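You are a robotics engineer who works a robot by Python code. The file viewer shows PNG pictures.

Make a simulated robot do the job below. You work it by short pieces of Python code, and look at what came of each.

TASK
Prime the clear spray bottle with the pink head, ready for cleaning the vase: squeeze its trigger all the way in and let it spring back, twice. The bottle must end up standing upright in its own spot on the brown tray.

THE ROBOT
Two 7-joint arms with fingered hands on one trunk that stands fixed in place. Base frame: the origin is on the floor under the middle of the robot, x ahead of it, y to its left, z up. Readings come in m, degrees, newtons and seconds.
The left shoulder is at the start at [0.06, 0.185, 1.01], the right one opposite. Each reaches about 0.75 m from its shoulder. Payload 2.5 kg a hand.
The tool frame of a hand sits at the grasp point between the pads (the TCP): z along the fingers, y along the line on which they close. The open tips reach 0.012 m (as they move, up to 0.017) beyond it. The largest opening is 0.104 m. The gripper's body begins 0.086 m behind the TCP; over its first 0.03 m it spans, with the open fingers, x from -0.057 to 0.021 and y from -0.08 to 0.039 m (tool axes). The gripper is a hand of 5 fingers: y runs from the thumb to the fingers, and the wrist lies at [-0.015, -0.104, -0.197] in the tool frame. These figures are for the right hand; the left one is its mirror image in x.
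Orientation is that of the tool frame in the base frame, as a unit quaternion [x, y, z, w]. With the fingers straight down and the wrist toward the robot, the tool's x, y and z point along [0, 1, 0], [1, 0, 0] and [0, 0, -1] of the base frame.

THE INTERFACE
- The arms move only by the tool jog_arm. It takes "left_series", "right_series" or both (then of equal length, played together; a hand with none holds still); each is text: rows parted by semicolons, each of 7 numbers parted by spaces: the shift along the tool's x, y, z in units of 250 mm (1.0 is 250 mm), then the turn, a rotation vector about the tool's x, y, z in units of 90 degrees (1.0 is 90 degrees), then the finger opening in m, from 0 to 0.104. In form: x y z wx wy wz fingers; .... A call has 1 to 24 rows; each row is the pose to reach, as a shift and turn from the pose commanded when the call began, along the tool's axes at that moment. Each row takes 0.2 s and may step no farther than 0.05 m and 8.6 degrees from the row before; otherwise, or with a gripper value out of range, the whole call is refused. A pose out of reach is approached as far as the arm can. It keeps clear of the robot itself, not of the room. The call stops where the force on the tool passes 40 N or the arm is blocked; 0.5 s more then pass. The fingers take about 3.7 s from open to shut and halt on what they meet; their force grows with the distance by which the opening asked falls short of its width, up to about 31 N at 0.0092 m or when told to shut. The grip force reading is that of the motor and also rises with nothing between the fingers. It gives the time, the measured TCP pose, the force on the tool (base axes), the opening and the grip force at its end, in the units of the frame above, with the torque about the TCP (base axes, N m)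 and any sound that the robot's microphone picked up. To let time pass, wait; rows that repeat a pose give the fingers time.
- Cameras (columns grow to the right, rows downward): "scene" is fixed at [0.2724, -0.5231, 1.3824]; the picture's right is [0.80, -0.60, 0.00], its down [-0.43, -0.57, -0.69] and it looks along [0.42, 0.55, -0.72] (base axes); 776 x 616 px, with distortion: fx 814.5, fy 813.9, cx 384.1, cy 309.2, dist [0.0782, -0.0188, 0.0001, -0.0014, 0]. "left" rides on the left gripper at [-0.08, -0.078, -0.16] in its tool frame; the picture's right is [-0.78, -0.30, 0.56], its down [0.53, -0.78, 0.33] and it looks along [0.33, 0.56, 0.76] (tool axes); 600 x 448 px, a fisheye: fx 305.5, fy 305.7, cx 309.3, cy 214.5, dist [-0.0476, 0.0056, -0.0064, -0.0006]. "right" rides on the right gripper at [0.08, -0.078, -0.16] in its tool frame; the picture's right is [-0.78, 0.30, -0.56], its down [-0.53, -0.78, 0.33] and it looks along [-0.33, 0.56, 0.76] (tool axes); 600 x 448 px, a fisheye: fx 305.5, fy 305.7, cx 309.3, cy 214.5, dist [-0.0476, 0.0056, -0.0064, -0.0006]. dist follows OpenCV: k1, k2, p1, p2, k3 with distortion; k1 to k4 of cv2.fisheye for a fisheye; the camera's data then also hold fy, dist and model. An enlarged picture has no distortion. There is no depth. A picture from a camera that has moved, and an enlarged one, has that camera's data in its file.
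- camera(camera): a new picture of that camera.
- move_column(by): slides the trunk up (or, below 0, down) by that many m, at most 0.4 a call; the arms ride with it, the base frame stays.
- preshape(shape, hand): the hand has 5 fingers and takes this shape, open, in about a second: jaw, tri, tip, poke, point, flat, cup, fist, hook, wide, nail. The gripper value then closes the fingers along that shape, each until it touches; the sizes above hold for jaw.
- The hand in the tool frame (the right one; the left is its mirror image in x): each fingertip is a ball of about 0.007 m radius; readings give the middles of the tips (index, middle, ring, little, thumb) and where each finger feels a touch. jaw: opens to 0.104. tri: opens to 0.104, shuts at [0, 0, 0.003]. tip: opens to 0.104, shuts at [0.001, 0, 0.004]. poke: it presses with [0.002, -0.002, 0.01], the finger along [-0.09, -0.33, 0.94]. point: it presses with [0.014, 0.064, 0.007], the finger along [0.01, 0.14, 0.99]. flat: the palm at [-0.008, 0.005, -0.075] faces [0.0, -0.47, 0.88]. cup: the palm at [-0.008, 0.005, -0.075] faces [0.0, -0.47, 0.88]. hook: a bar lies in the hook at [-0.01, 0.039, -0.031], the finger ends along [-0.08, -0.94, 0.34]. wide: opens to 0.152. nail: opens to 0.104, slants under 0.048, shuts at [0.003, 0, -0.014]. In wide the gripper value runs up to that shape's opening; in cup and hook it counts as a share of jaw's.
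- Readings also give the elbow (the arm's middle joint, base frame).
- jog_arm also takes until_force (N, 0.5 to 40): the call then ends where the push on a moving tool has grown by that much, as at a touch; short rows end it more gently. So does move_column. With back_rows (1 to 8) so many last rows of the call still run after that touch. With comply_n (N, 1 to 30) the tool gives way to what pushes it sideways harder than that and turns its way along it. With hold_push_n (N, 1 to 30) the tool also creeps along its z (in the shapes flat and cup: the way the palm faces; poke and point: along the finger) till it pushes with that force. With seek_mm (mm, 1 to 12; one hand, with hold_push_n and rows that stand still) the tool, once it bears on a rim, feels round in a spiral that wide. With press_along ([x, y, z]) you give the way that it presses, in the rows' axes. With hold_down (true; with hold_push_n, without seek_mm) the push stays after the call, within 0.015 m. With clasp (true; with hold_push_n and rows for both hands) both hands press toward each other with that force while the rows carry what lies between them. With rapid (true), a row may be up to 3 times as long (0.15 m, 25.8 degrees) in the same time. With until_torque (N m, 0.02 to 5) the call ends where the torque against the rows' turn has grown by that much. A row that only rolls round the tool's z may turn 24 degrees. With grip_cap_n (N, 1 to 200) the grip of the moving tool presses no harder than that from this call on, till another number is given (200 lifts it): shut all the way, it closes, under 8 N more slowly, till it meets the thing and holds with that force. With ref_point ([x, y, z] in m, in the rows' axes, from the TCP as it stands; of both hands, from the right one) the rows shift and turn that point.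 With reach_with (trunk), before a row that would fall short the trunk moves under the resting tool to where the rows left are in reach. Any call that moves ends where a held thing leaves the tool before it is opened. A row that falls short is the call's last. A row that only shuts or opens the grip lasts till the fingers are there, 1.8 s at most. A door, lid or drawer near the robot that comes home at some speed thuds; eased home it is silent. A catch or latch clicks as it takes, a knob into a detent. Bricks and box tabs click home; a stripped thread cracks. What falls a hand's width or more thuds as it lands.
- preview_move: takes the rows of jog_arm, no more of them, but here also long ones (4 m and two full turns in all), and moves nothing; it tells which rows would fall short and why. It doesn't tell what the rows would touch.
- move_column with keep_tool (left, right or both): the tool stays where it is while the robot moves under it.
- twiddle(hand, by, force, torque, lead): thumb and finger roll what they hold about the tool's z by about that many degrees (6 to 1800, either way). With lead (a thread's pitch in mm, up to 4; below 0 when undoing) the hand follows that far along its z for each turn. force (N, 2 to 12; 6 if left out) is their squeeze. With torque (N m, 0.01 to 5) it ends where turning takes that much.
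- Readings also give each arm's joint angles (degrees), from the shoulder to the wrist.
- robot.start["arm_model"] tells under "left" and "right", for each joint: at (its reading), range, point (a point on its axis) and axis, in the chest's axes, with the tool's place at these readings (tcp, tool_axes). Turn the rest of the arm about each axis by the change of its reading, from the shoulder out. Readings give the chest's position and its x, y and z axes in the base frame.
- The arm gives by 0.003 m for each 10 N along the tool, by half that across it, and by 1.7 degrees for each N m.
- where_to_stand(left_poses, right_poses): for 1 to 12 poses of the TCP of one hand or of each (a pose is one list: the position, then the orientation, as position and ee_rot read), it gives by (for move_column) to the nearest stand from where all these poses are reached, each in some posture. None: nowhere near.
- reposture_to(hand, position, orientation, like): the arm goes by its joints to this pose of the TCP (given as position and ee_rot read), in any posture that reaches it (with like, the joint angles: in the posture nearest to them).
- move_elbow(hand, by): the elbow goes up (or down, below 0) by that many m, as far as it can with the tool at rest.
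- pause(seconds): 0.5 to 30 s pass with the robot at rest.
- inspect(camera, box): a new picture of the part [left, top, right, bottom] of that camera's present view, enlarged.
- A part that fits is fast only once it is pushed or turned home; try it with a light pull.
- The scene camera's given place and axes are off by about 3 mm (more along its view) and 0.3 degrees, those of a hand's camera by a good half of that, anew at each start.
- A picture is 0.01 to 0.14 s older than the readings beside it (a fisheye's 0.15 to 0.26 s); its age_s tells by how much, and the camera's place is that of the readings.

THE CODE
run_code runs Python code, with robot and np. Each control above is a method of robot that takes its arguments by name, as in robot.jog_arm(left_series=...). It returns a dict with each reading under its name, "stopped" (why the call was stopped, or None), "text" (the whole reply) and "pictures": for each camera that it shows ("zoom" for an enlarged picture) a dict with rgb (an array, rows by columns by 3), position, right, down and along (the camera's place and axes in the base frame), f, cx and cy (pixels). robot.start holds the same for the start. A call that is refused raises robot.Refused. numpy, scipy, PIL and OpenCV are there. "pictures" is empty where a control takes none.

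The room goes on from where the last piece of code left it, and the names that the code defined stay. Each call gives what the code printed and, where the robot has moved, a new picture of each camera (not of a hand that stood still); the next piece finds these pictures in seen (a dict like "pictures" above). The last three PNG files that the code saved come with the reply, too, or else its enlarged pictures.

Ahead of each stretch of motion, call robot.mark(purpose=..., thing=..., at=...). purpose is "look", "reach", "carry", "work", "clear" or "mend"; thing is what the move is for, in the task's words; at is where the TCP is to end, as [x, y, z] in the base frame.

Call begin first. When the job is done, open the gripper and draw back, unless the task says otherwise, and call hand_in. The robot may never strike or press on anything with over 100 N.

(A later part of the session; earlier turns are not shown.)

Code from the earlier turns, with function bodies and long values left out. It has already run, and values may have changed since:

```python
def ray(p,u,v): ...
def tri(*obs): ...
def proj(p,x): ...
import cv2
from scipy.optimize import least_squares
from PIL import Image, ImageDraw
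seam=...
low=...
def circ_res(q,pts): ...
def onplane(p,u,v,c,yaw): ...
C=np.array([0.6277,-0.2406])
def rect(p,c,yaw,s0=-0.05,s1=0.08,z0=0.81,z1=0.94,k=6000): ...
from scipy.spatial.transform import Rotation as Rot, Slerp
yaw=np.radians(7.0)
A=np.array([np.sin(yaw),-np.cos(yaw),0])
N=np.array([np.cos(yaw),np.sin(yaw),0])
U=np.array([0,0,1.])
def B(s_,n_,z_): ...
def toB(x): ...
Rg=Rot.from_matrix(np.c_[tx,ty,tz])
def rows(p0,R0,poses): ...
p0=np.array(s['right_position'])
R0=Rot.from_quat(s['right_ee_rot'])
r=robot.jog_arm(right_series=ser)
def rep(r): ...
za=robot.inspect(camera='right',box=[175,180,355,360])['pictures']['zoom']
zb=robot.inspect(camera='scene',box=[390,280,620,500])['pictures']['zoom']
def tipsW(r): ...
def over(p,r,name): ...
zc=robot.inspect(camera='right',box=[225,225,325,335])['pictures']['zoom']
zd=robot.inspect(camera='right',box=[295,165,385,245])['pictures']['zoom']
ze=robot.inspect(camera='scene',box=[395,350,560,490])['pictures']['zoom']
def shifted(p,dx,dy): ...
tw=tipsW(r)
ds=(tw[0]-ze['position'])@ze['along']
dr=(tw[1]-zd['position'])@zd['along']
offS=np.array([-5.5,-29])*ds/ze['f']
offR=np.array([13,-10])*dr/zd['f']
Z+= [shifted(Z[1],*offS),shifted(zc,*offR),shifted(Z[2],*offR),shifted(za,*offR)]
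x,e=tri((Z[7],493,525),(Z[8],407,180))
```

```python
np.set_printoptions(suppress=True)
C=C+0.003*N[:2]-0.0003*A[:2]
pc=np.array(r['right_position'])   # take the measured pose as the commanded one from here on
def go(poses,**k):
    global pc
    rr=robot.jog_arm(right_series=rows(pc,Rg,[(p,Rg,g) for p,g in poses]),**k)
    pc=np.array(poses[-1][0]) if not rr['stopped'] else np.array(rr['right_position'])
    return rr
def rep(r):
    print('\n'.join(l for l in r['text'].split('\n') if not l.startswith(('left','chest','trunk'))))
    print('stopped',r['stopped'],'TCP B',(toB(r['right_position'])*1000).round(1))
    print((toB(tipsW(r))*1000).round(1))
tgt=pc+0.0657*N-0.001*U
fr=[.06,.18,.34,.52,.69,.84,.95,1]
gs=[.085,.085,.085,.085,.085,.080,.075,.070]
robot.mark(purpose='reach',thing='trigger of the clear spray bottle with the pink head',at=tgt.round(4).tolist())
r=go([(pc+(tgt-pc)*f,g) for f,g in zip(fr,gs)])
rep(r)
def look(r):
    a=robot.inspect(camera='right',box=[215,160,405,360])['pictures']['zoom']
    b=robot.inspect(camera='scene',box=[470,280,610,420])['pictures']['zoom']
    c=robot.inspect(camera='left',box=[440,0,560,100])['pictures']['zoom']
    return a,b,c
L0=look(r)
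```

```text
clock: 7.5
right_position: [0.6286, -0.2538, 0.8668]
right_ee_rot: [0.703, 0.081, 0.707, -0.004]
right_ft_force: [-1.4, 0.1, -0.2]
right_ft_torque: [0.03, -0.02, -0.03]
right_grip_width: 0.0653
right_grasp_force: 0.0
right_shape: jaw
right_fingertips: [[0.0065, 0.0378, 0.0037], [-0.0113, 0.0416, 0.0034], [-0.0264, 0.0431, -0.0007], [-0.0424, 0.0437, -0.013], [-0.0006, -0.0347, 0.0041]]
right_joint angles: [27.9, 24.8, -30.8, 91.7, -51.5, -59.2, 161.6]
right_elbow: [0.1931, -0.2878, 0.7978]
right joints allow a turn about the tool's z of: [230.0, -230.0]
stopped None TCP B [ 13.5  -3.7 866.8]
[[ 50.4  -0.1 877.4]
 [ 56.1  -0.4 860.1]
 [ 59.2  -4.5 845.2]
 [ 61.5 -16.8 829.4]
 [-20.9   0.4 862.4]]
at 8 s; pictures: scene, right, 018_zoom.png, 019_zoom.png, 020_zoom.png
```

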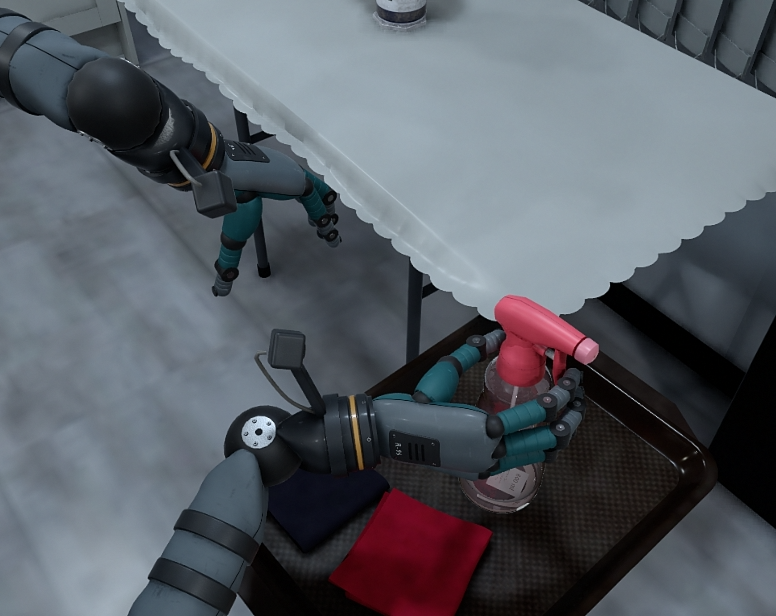

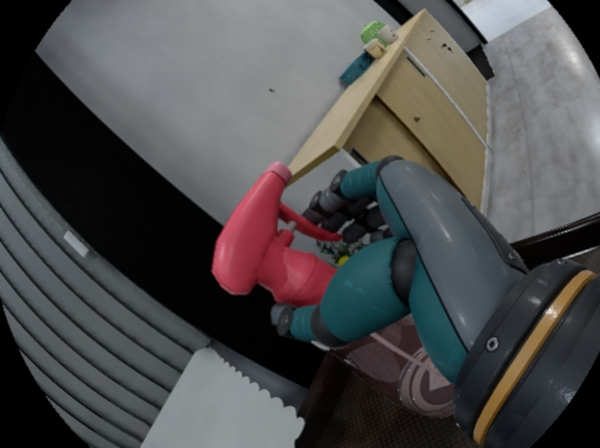

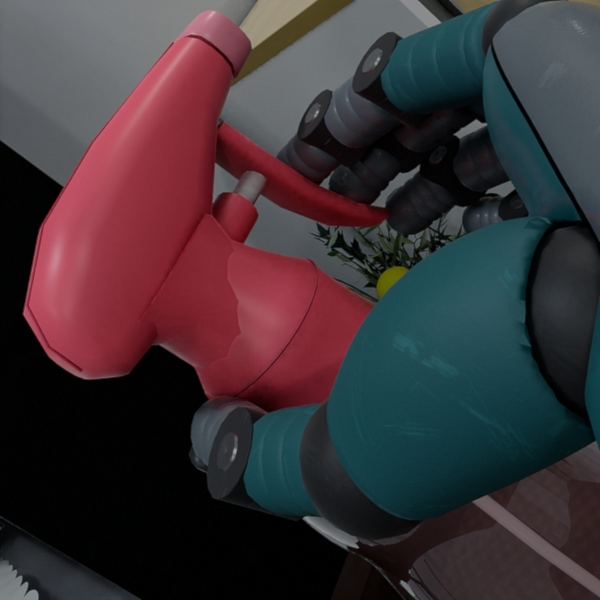

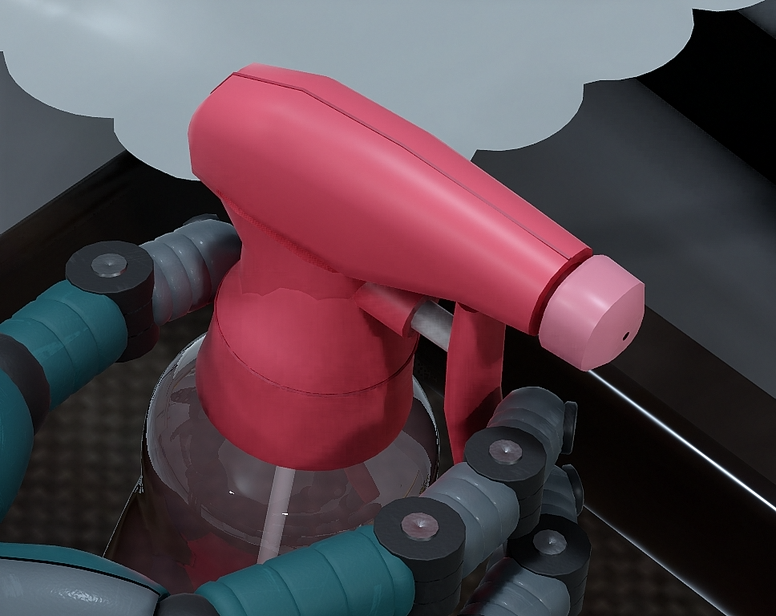

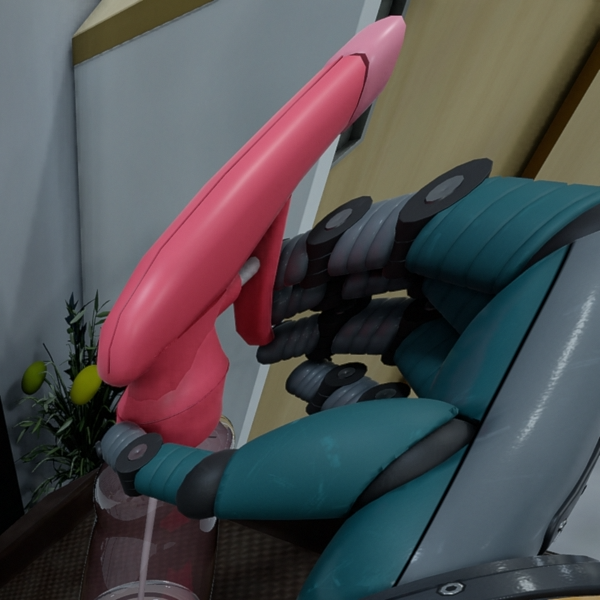

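```python
pA=pc.copy()
sh=[2,3.5,5,6.2,7.2,8,8,8]
gs=[.066,.062,.058,.054,.050,.046,.042,.042]
robot.mark(purpose='work',thing='trigger of the clear spray bottle with the pink head',at=(pA-0.008*A).round(4).tolist())
r=go([(pA-A*d/1000,g) for d,g in zip(sh,gs)])
rep(r)
L1=look(r)
```

```text
clock: 10.0
right_position: [0.6285, -0.2458, 0.8658]
right_ee_rot: [0.702, 0.081, 0.707, -0.005]
right_ft_force: [-0.5, 0.2, 0.4]
right_mean force: [-0.01, -0.02, 0.25]
right_ft_torque: [-0.03, -0.01, -0.03]
right_grip_width: 0.0431
right_grasp_force: 8.1
right_shape: jaw
right_fingertips: [[0.0059, 0.0315, 0.0038], [-0.0113, 0.0323, 0.0046], [-0.0274, 0.0251, 0.0001], [-0.0422, 0.027, -0.0125], [-0.0001, -0.0285, 0.0023]]
right_touch: [[0.0067, 0.0256, 0.0046], [-0.0124, 0.0269, 0.0039], -, -, [0.0, -0.0232, 0.003]]
right_joint angles: [28.0, 23.7, -31.2, 91.7, -52.2, -59.9, 161.3]
right_elbow: [0.1932, -0.2854, 0.795]
right joints allow a turn about the tool's z of: [230.0, -230.0]
heard: click
stopped None TCP B [  5.6  -2.8 865.8]
[[ 36.2   0.9 875.1]
 [ 38.9   1.8 858. ]
 [ 33.5  -2.7 841.3]
 [ 36.9 -15.3 826.7]
 [-22.8  -0.5 862.6]]
at 11 s; pictures: scene, right, 023_zoom.png, 024_zoom.png, 025_zoom.png
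```

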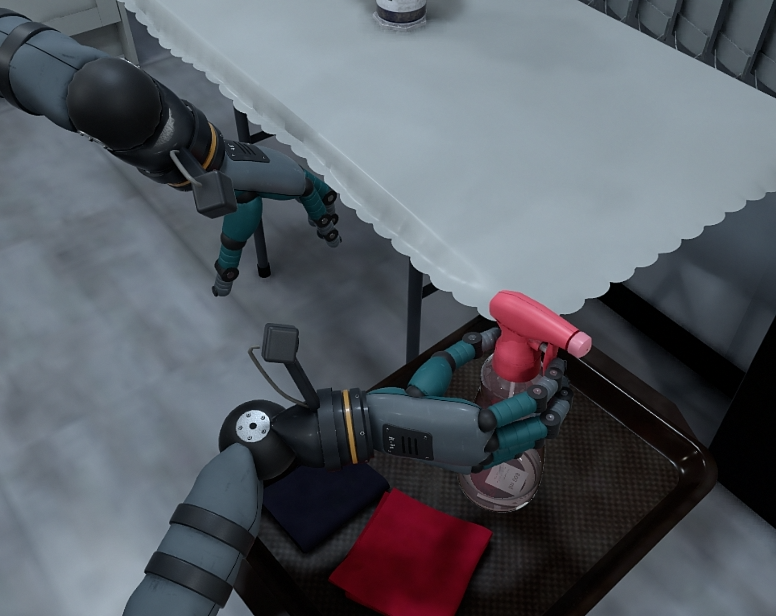

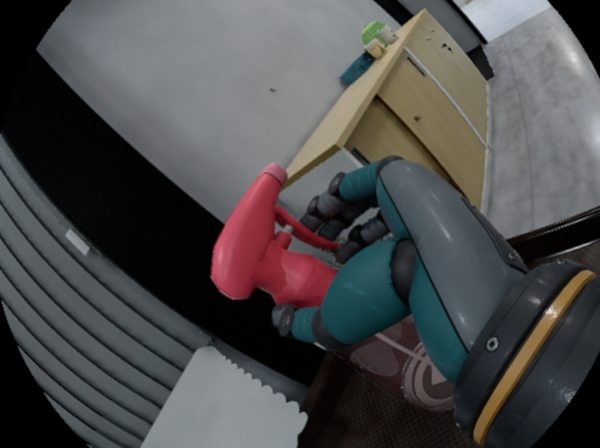

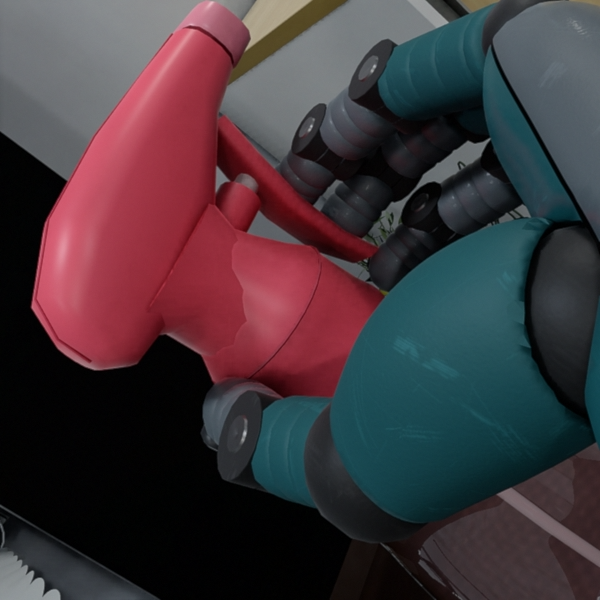

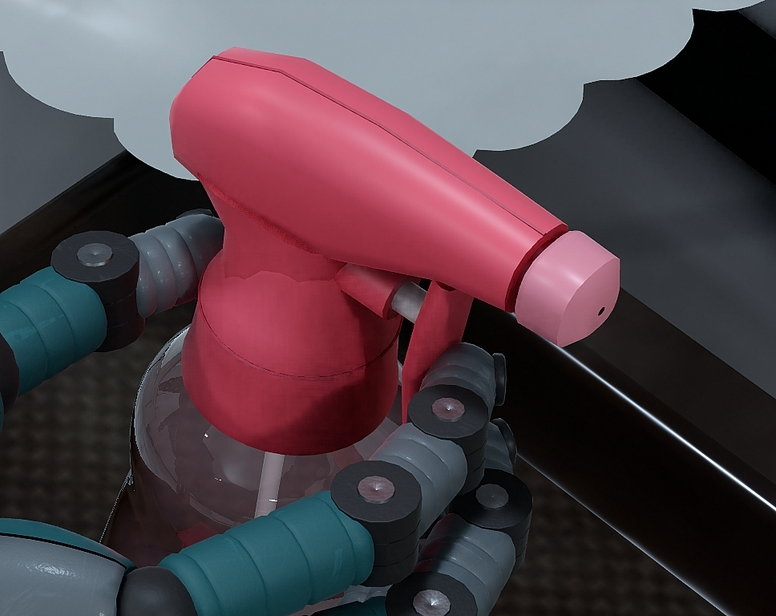

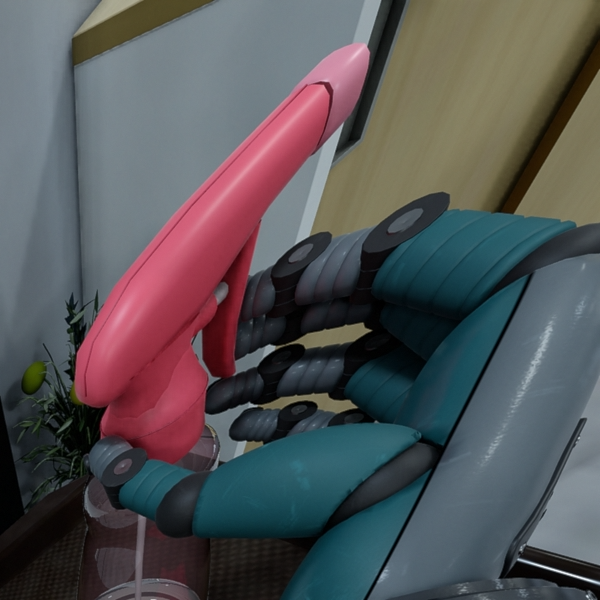

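```python
r1=r
r=go([(pA-A*0.008,g) for g in (.038,.034,.034,.034)])
rep(r)
L2=look(r)
ims=[rect(shifted(L[0],*offR),C,yaw,s0=-0.04,s1=0.07,z0=0.83,z1=0.93,k=5000) for L in (L0,L1,L2)]
Image.fromarray(np.hstack(ims)).save('a.png')
Image.fromarray(L2[0]['rgb']).save('b.png');Image.fromarray(L2[1]['rgb']).save('c.png')
```

```text
clock: 12.0
right_position: [0.6285, -0.2458, 0.8657]
right_ee_rot: [0.703, 0.081, 0.707, -0.005]
right_ft_force: [0.2, 0.6, 0.8]
right_mean force: [-0.22, 0.41, -0.07]
right_ft_torque: [0.01, 0.01, 0.02]
right_grip_width: 0.0406
right_grasp_force: 16.4
right_shape: jaw
right_fingertips: [[0.0057, 0.0297, 0.0046], [-0.01, 0.031, 0.0043], [-0.0273, 0.0243, -0.0001], [-0.042, 0.0254, -0.0125], [0.0008, -0.0271, 0.0037]]
right_touch: [[0.0066, 0.0261, 0.0036], [-0.0112, 0.0264, 0.0049], -, -, [0.0, -0.022, 0.0028]]
right_joint angles: [28.0, 23.7, -31.2, 91.7, -52.2, -59.9, 161.3]
right_elbow: [0.1932, -0.2854, 0.795]
right joints allow a turn about the tool's z of: [230.0, -230.0]
stopped None TCP B [  5.6  -2.8 865.7]
[[ 34.5   1.8 874.6]
 [ 37.5   1.4 859.1]
 [ 32.7  -3.  841.2]
 [ 35.3 -15.4 826.7]
 [-21.5   0.9 863.6]]
at 12 s; pictures: scene, right, a.png, b.png, c.png
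```

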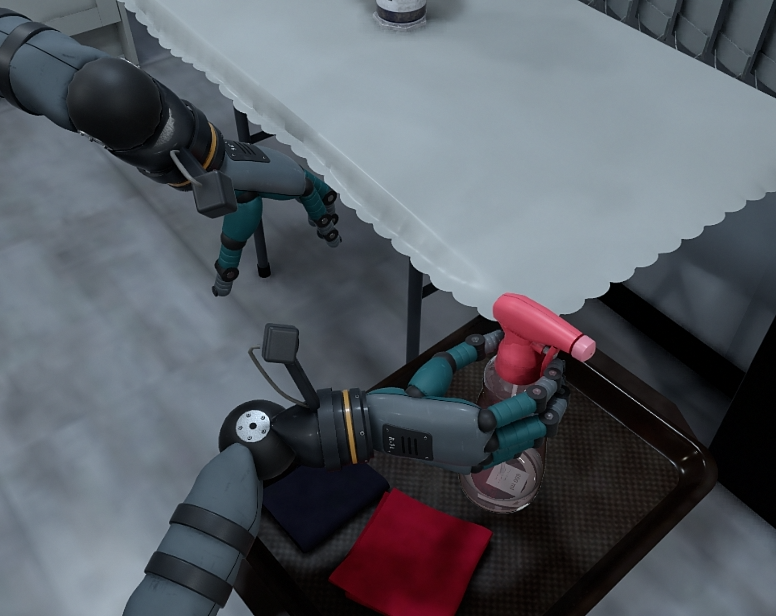

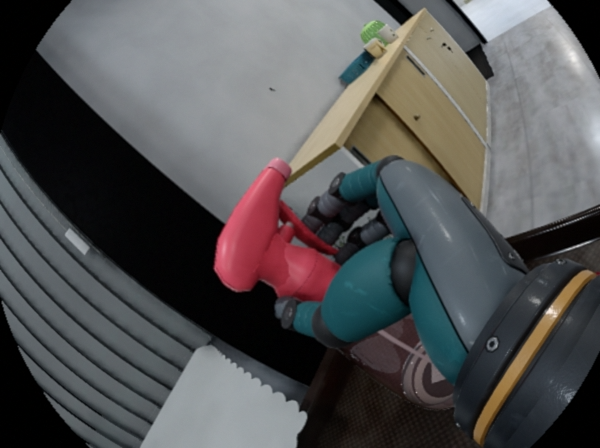

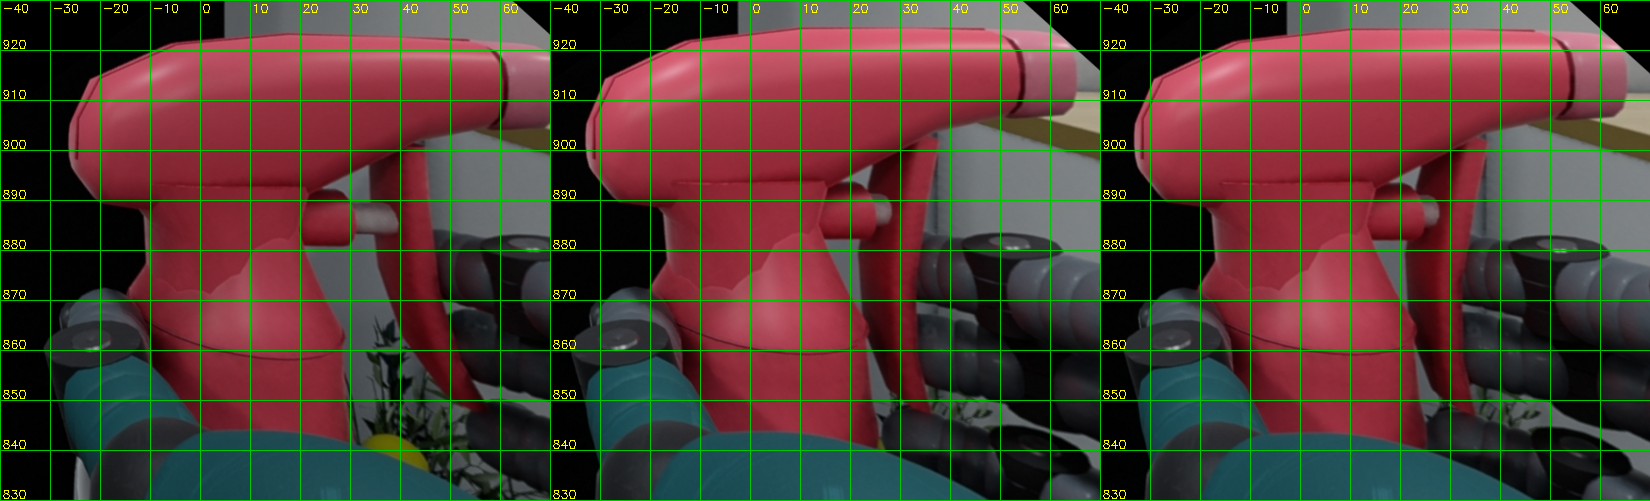

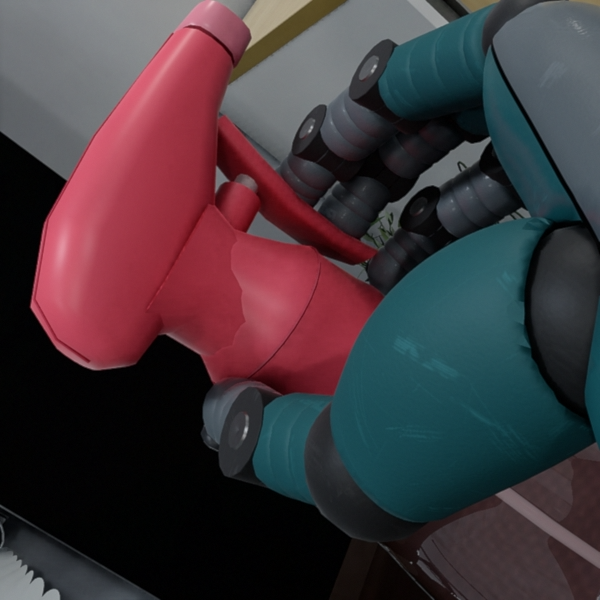

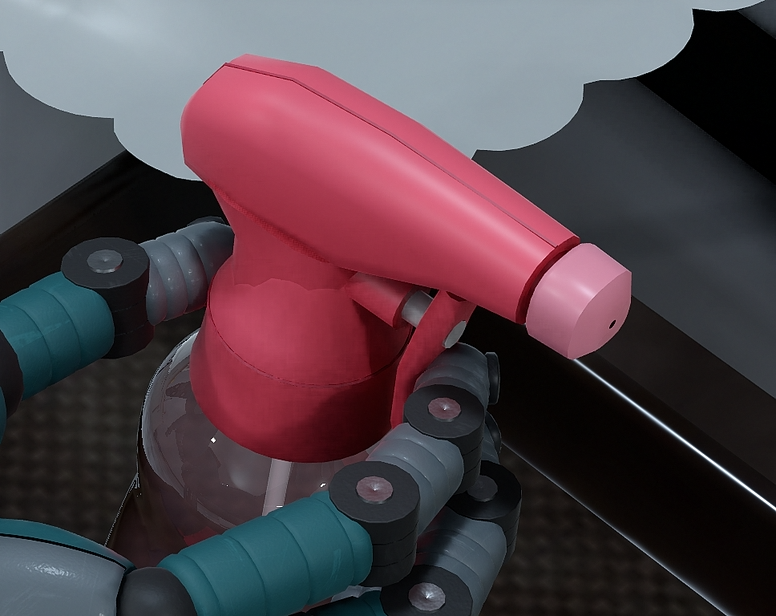

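```python
L3=look(r)
q=robot.camera(camera='right');print(q['text'])
ims=[rect(shifted(L[0],*offR),C,yaw,s0=-0.04,s1=0.07,z0=0.83,z1=0.93,k=5000) for L in (L0,L2,L3)]
Image.fromarray(np.hstack(ims)).save('a.png')
Image.fromarray(L3[0]['rgb']).save('b.png');Image.fromarray(L3[1]['rgb']).save('c.png')
```

```text
taken
at 12 s; pictures: a.png, b.png, c.png
```

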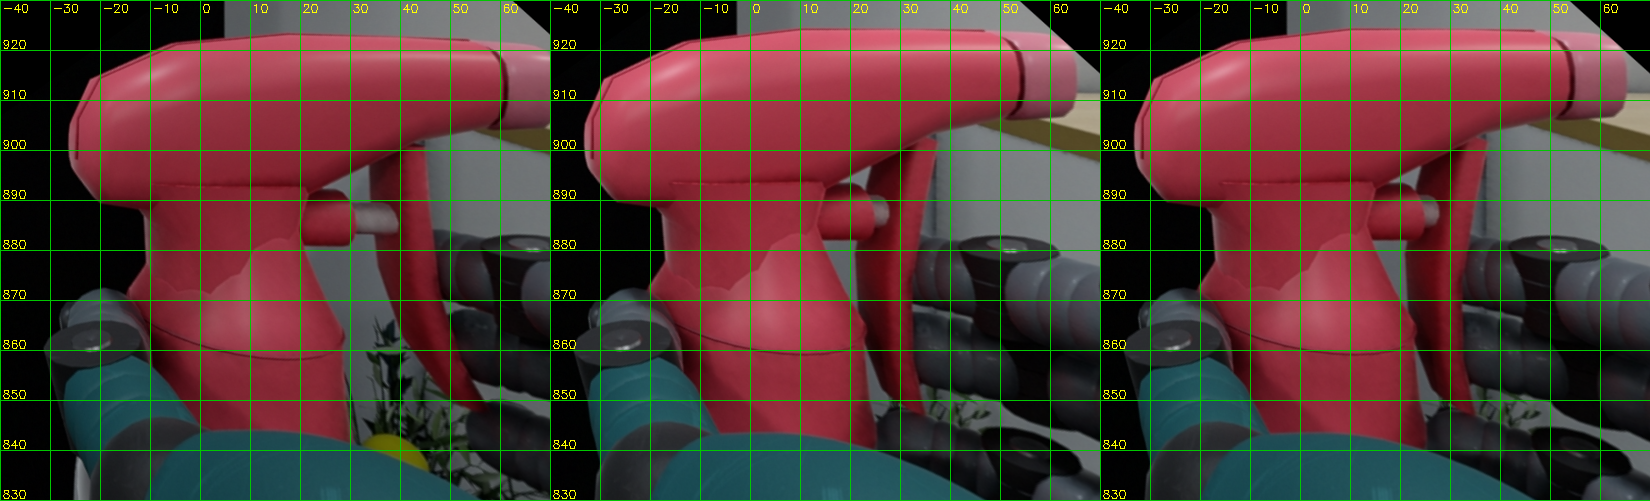

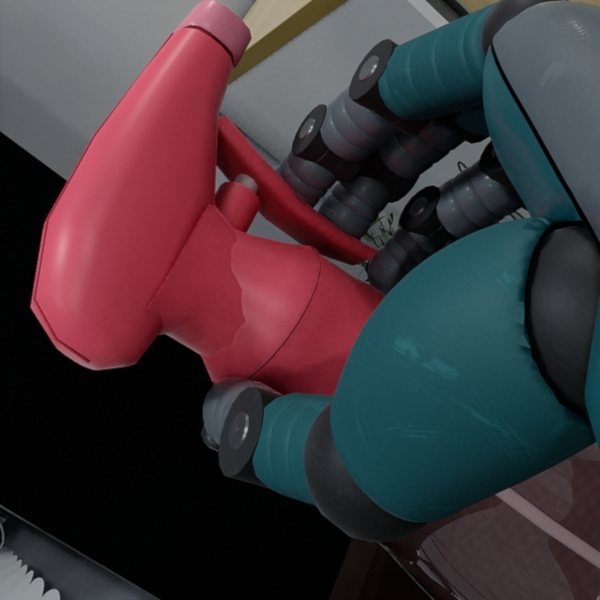

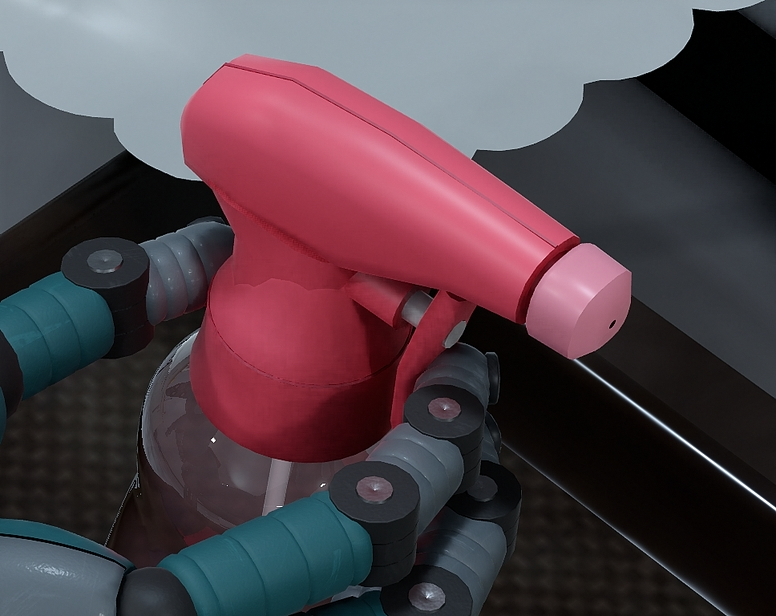

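```python
print([ (L[0]['age_s'],L[1]['age_s']) for L in (L2,L3)], seen['right']['age_s'])
r=go([(pA-A*0.008,g) for g in (.030,.027,.027,.027,.027)])
rep(r)
L4=look(r)
ims=[rect(shifted(L[0],*offR),C,yaw,s0=-0.04,s1=0.07,z0=0.83,z1=0.93,k=5000) for L in (L0,L2,L4)]
Image.fromarray(np.hstack(ims)).save('a.png')
Image.fromarray(L4[0]['rgb']).save('b.png');Image.fromarray(L4[1]['rgb']).save('c.png')
```

```text
[(0.197, 0.099), (0.197, 0.099)] 0.197
clock: 13.3
right_position: [0.6285, -0.2459, 0.8658]
right_ee_rot: [0.703, 0.081, 0.707, -0.005]
right_ft_force: [-0.2, -0.1, -0.8]
right_mean force: [-0.18, -0.19, 0.05]
right_ft_torque: [0.01, 0.0, 0.03]
right_grip_width: 0.0381
right_grasp_force: 22.1
right_shape: jaw
right_fingertips: [[0.0045, 0.0298, 0.0044], [-0.01, 0.031, 0.0043], [-0.0268, 0.0231, -0.0004], [-0.0429, 0.0254, -0.0118], [-0.0005, -0.026, 0.0028]]
right_touch: [[0.0052, 0.026, 0.0037], [-0.0112, 0.0262, 0.0045], -, -, [-0.0002, -0.0221, 0.0029]]
right_joint angles: [28.0, 23.7, -31.2, 91.7, -52.2, -59.9, 161.3]
right_elbow: [0.1932, -0.2854, 0.795]
right joints allow a turn about the tool's z of: [230.0, -230.0]
stopped None TCP B [  5.7  -2.9 865.8]
[[ 34.8   1.5 873.5]
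 [ 37.6   1.4 859.2]
 [ 31.5  -3.3 841.6]
 [ 35.5 -14.7 825.9]
 [-20.1  -0.  862.5]]
at 13 s; pictures: scene, a.png, b.png, c.png
```

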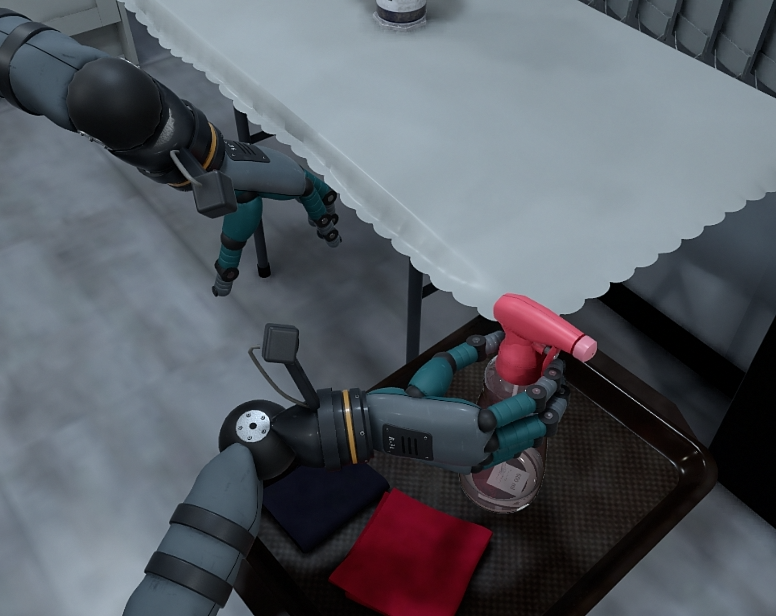

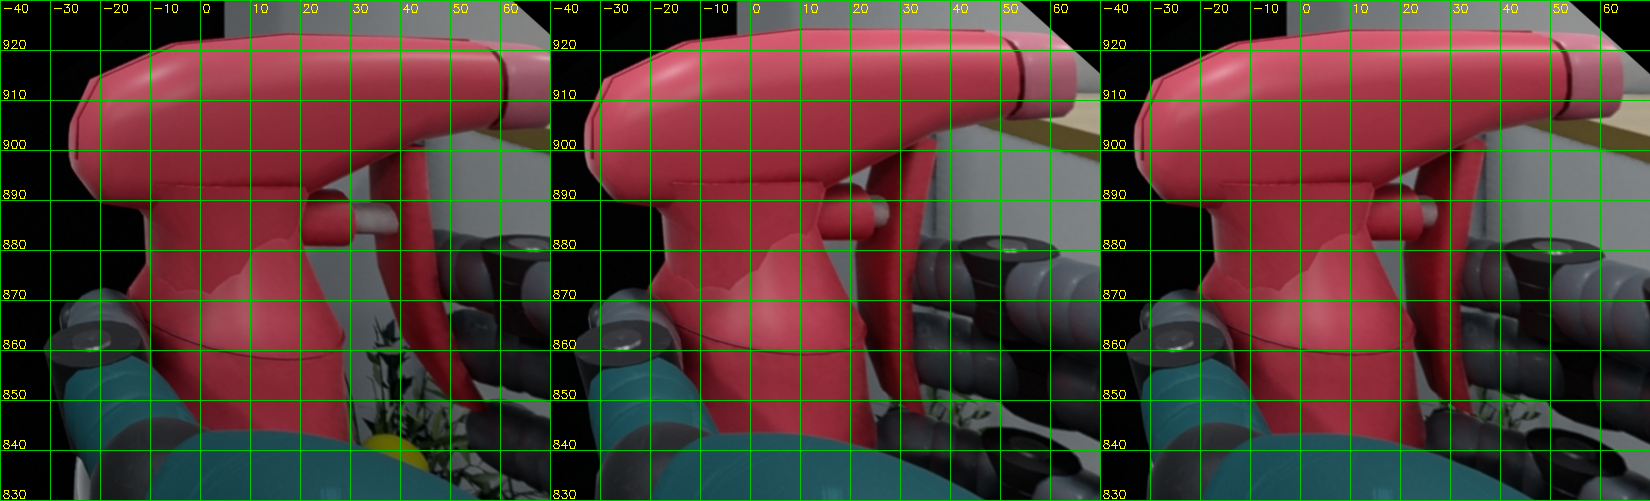

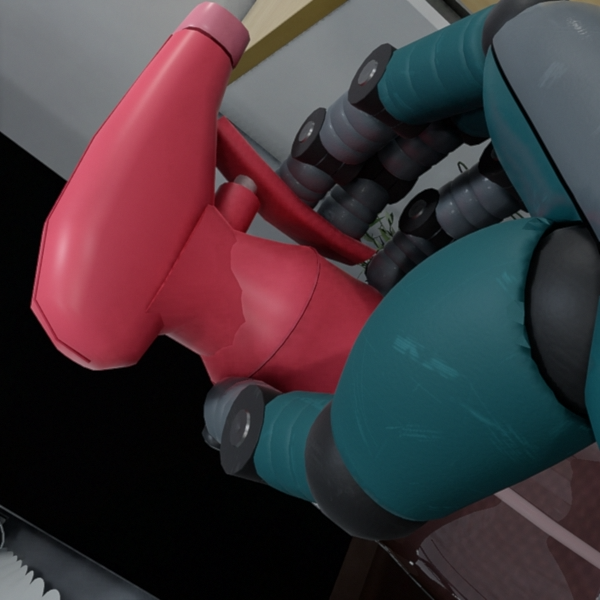

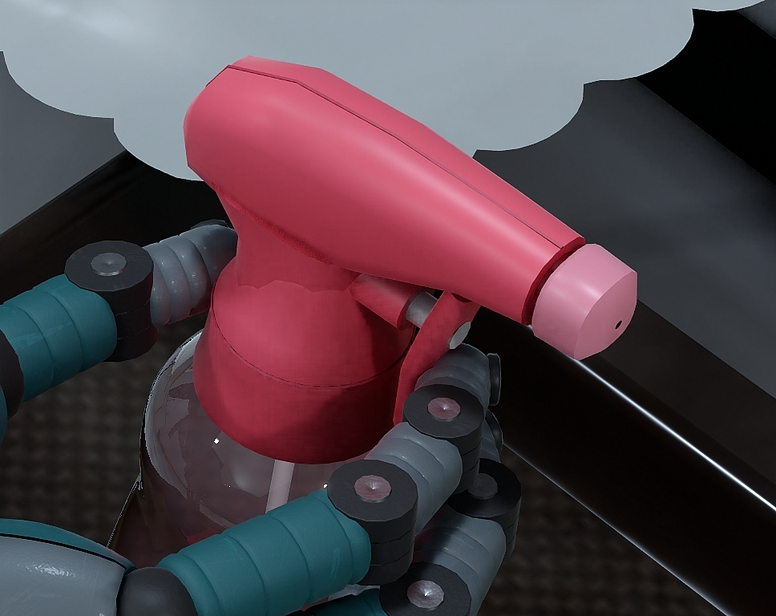

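```python
def mask(im):
    im=im.astype(int);return (im[...,0]>1.5*im[...,1])&(im[...,0]>70)
for k in range(3):
    for nm,L in (('L0',L0),('L1',L1),('L2',L2),('L4',L4)):
        m=mask(L[k]['rgb']);n_,lab,st,ce=cv2.connectedComponentsWithStats(m.astype(np.uint8));i=1+st[1:,4].argmax()
        print(k,nm,st[i],ce[i].round(1),L[k]['age_s'],L[k]['cx'],L[k]['cy'],L[k]['position'])
Image.fromarray(np.hstack([L[1]['rgb'][200:480,300:560] for L in (L0,L1,L2,L4)])).resize((1560,420)).save('a.png')
Image.fromarray(np.hstack([L[0]['rgb'][80:340,170:430] for L in (L0,L1,L2,L4)])).resize((1560,390)).save('b.png')
Image.fromarray(np.hstack([L[2]['rgb'][200:480,60:320] for L in (L0,L1,L2,L4)])).resize((1560,420)).save('c.png')
```

```text
0 L0 [   23    13   361   392 74235] [187.1 245.4] 0.194 297.4 153.4 [ 0.4598 -0.1883  0.9368]
0 L1 [   31     3   351   394 73725] [192.8 236.8] 0.191 297.4 153.4 [ 0.4585 -0.1793  0.9372]
0 L2 [   30     2   352   394 73794] [192.2 236.4] 0.197 297.4 153.4 [ 0.4586 -0.1792  0.9371]
0 L4 [   30     4   350   390 73086] [191.6 236.9] 0.197 297.4 153.4 [ 0.4586 -0.1792  0.937 ]
1 L0 [   188     64    455    439 107857] [363.7 272.4] 0.095 -295.6 128.6 [ 0.2724 -0.5231  1.3824]
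1 L1 [  170    48   449   407 98228] [341.  242.9] 0.075 -295.6 128.6 [ 0.2724 -0.5231  1.3824]
1 L2 [  181    55   449   407 96912] [350.3 249.4] 0.099 -295.6 128.6 [ 0.2724 -0.5231  1.3824]
1 L4 [  184    57   452   405 97017] [354.4 250.1] 0.099 -295.6 128.6 [ 0.2724 -0.5231  1.3824]
2 L0 [   97    29   306   418 41121] [223.1 260.2] 0.184 -150.4 750.0 [ 0.4552 -0.098   1.0185]
2 L1 [   74    56   293   408 38521] [196.4 282.5] 0.181 -150.4 750.0 [ 0.4551 -0.0981  1.0185]
2 L2 [   83    47   300   413 38923] [206.4 273.9] 0.188 -150.4 750.0 [ 0.4552 -0.098   1.0184]
2 L4 [   83    47   297   412 38630] [205.1 274. ] 0.188 -150.4 750.0 [ 0.4553 -0.098   1.0184]
at 13 s; pictures: a.png, b.png, c.png
```

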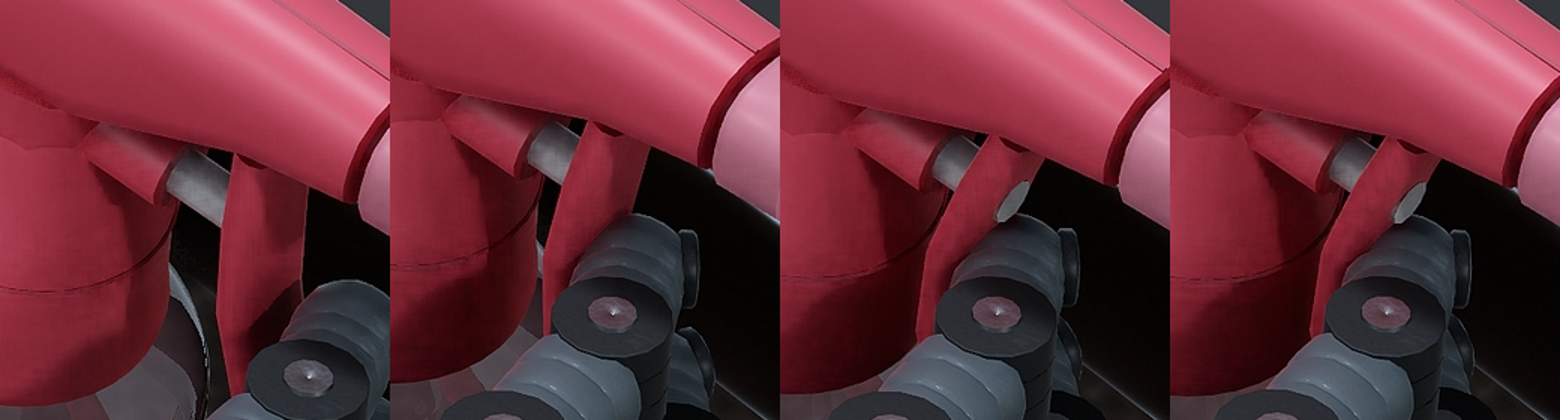

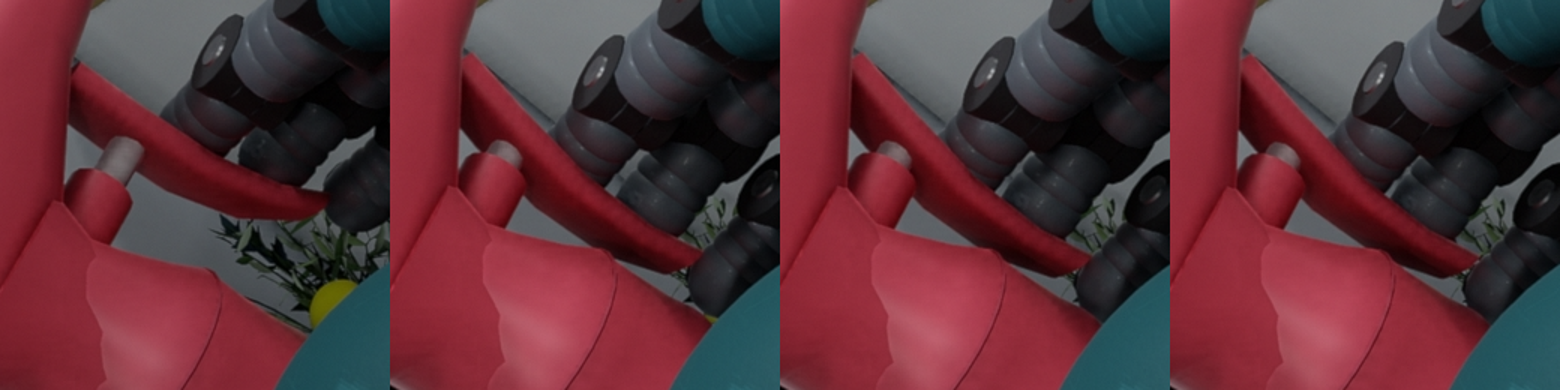

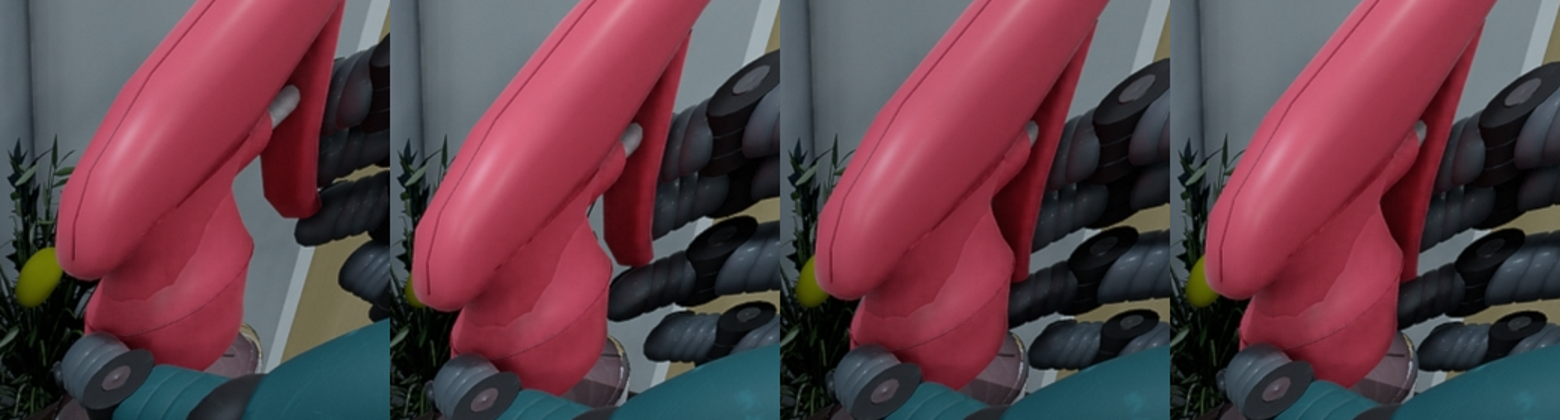

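```python
robot.mark(purpose='work',thing='trigger of the clear spray bottle with the pink head',at=(pA-0.002*A).round(4).tolist())
gs=[.038,.044,.049,.054,.059,.064,.069,.074,.077]
sh=[8,8,7.3,6,4.5,3,2,2,2]
r=go([(pA-A*d/1000,g) for d,g in zip(sh,gs)])
rep(r)
L5=look(r)
ims=[rect(shifted(p,*offR),C,yaw,s0=-0.04,s1=0.07,z0=0.83,z1=0.93,k=5000) for p in (za,L0[0],L5[0])]
Image.fromarray(np.hstack(ims)).save('a.png')
Image.fromarray(L5[2]['rgb']).save('b.png');Image.fromarray(L5[1]['rgb']).save('c.png')
```

```text
clock: 15.7
right_position: [0.6277, -0.2512, 0.8656]
right_ee_rot: [0.703, 0.081, 0.707, -0.005]
right_ft_force: [0.5, 0.1, -0.6]
right_mean force: [0.24, -0.23, 0.17]
right_ft_torque: [0.02, -0.01, -0.02]
right_grip_width: 0.0756
right_grasp_force: 0.1
right_shape: jaw
right_fingertips: [[0.0064, 0.0449, 0.0042], [-0.0109, 0.0455, 0.0036], [-0.0277, 0.047, -0.0001], [-0.0424, 0.0434, -0.0129], [0.0002, -0.0469, 0.0026]]
right_joint angles: [27.8, 24.4, -30.7, 91.7, -51.8, -59.3, 161.4]
right_elbow: [0.1926, -0.2836, 0.7944]
right joints allow a turn about the tool's z of: [230.0, -230.0]
stopped None TCP B [ 10.8  -4.3 865.6]
[[ 54.8  -0.1 876.8]
 [ 57.2  -0.7 859.6]
 [ 60.5  -4.4 843.1]
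 [ 58.5 -17.2 828.1]
 [-35.8  -1.7 860.8]]
at 16 s; pictures: scene, right, a.png, b.png, c.png
```

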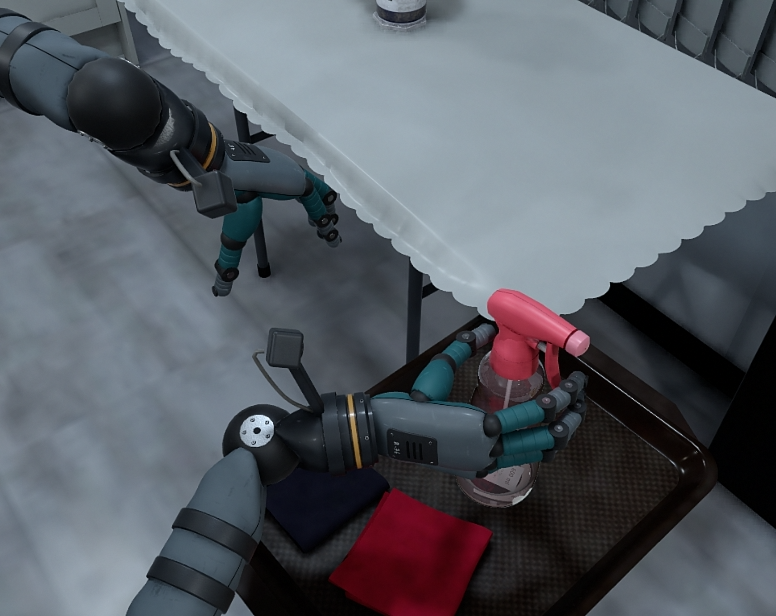

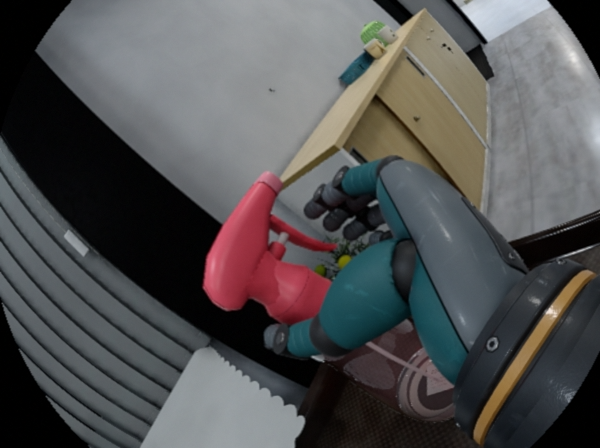

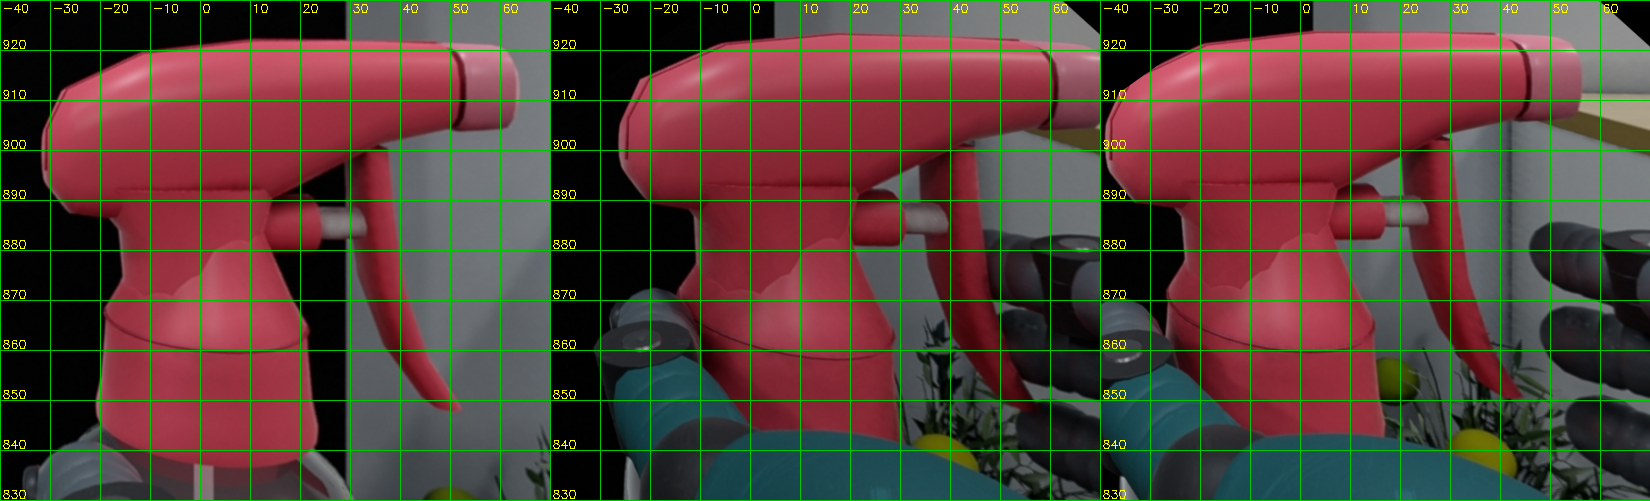

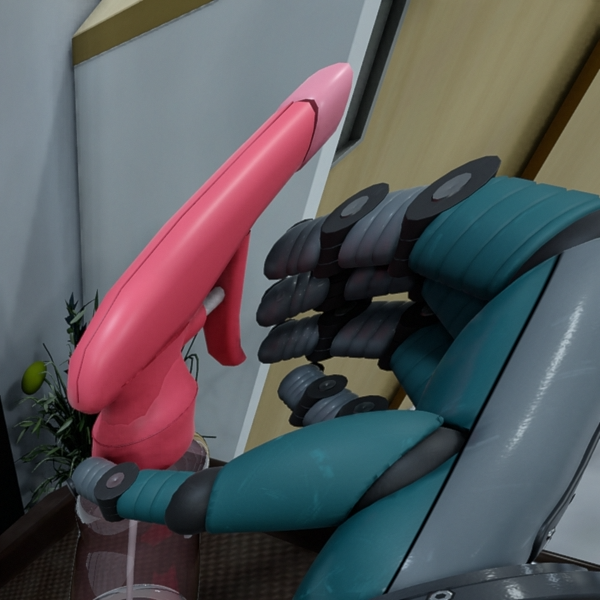

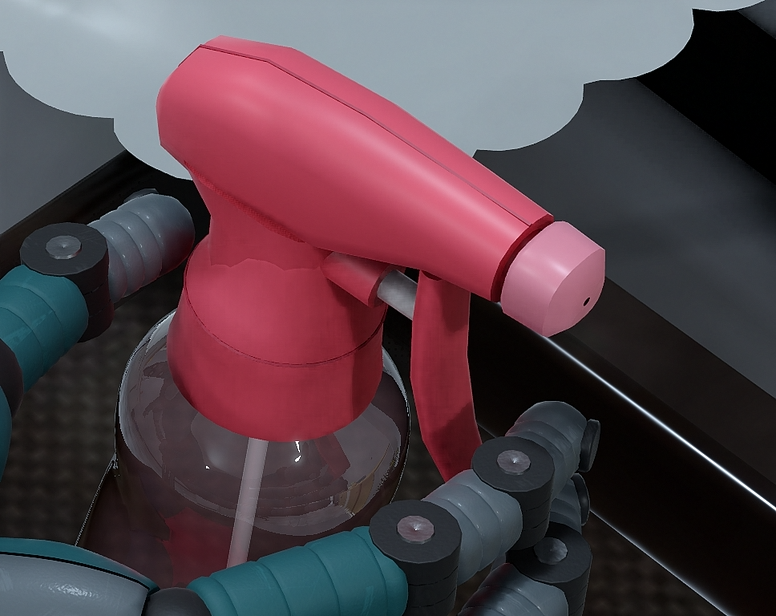

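```python
def fitcollar(obs):
    def res(q):
        o_=[]
        for p,L in obs:
            for u,v in L:
                o,d=ray(p,u,v);x=o+d*(q[2]-o[2])/d[2];o_.append(np.hypot(x[0]-q[0],x[1]-q[1])-q[3])
        return o_
    f=least_squares(res,[.63,-.24,.865,.0187]);return (toB(f.x[:3])*1000).round(1),f.x[3]
Ps=shifted(L5[1],*offS)
def atz(p,uv,z_):
    o,d=ray(p,*uv);return (toB(o+d*(z_-o[2])/d[2])*1000).round(1)
for a_,b_,z_ in (((223,68),(201,46),.9114),((290,84),(267,61),.9195),((557,250),(531,228),.9215),((612,326),(586,302),.912)):
    print(atz(Z[7],a_,z_),atz(Ps,b_,z_))
zf=robot.inspect(camera='scene',box=[420,280,640,530])['pictures']['zoom']
zg=robot.inspect(camera='left',box=[440,30,570,170])['pictures']['zoom']
Image.fromarray(np.hstack([Z[3]['rgb'],zf['rgb']])).save('a.png')
Image.fromarray(np.hstack([Z[5]['rgb'],zg['rgb']])).save('b.png')
Image.fromarray(L5[0]['rgb']).save('c.png')
```

```text
[-27.6   0.9 911.4] [-34.2   2.4 911.4]
[-12.   -0.4 919.5] [-18.6   1.2 919.5]
[ 46.6  -0.3 921.5] [ 40.4   0.7 921.5]
[ 59.7   0.4 912. ] [ 53.4   1.6 912. ]
at 16 s; pictures: a.png, b.png, c.png
```

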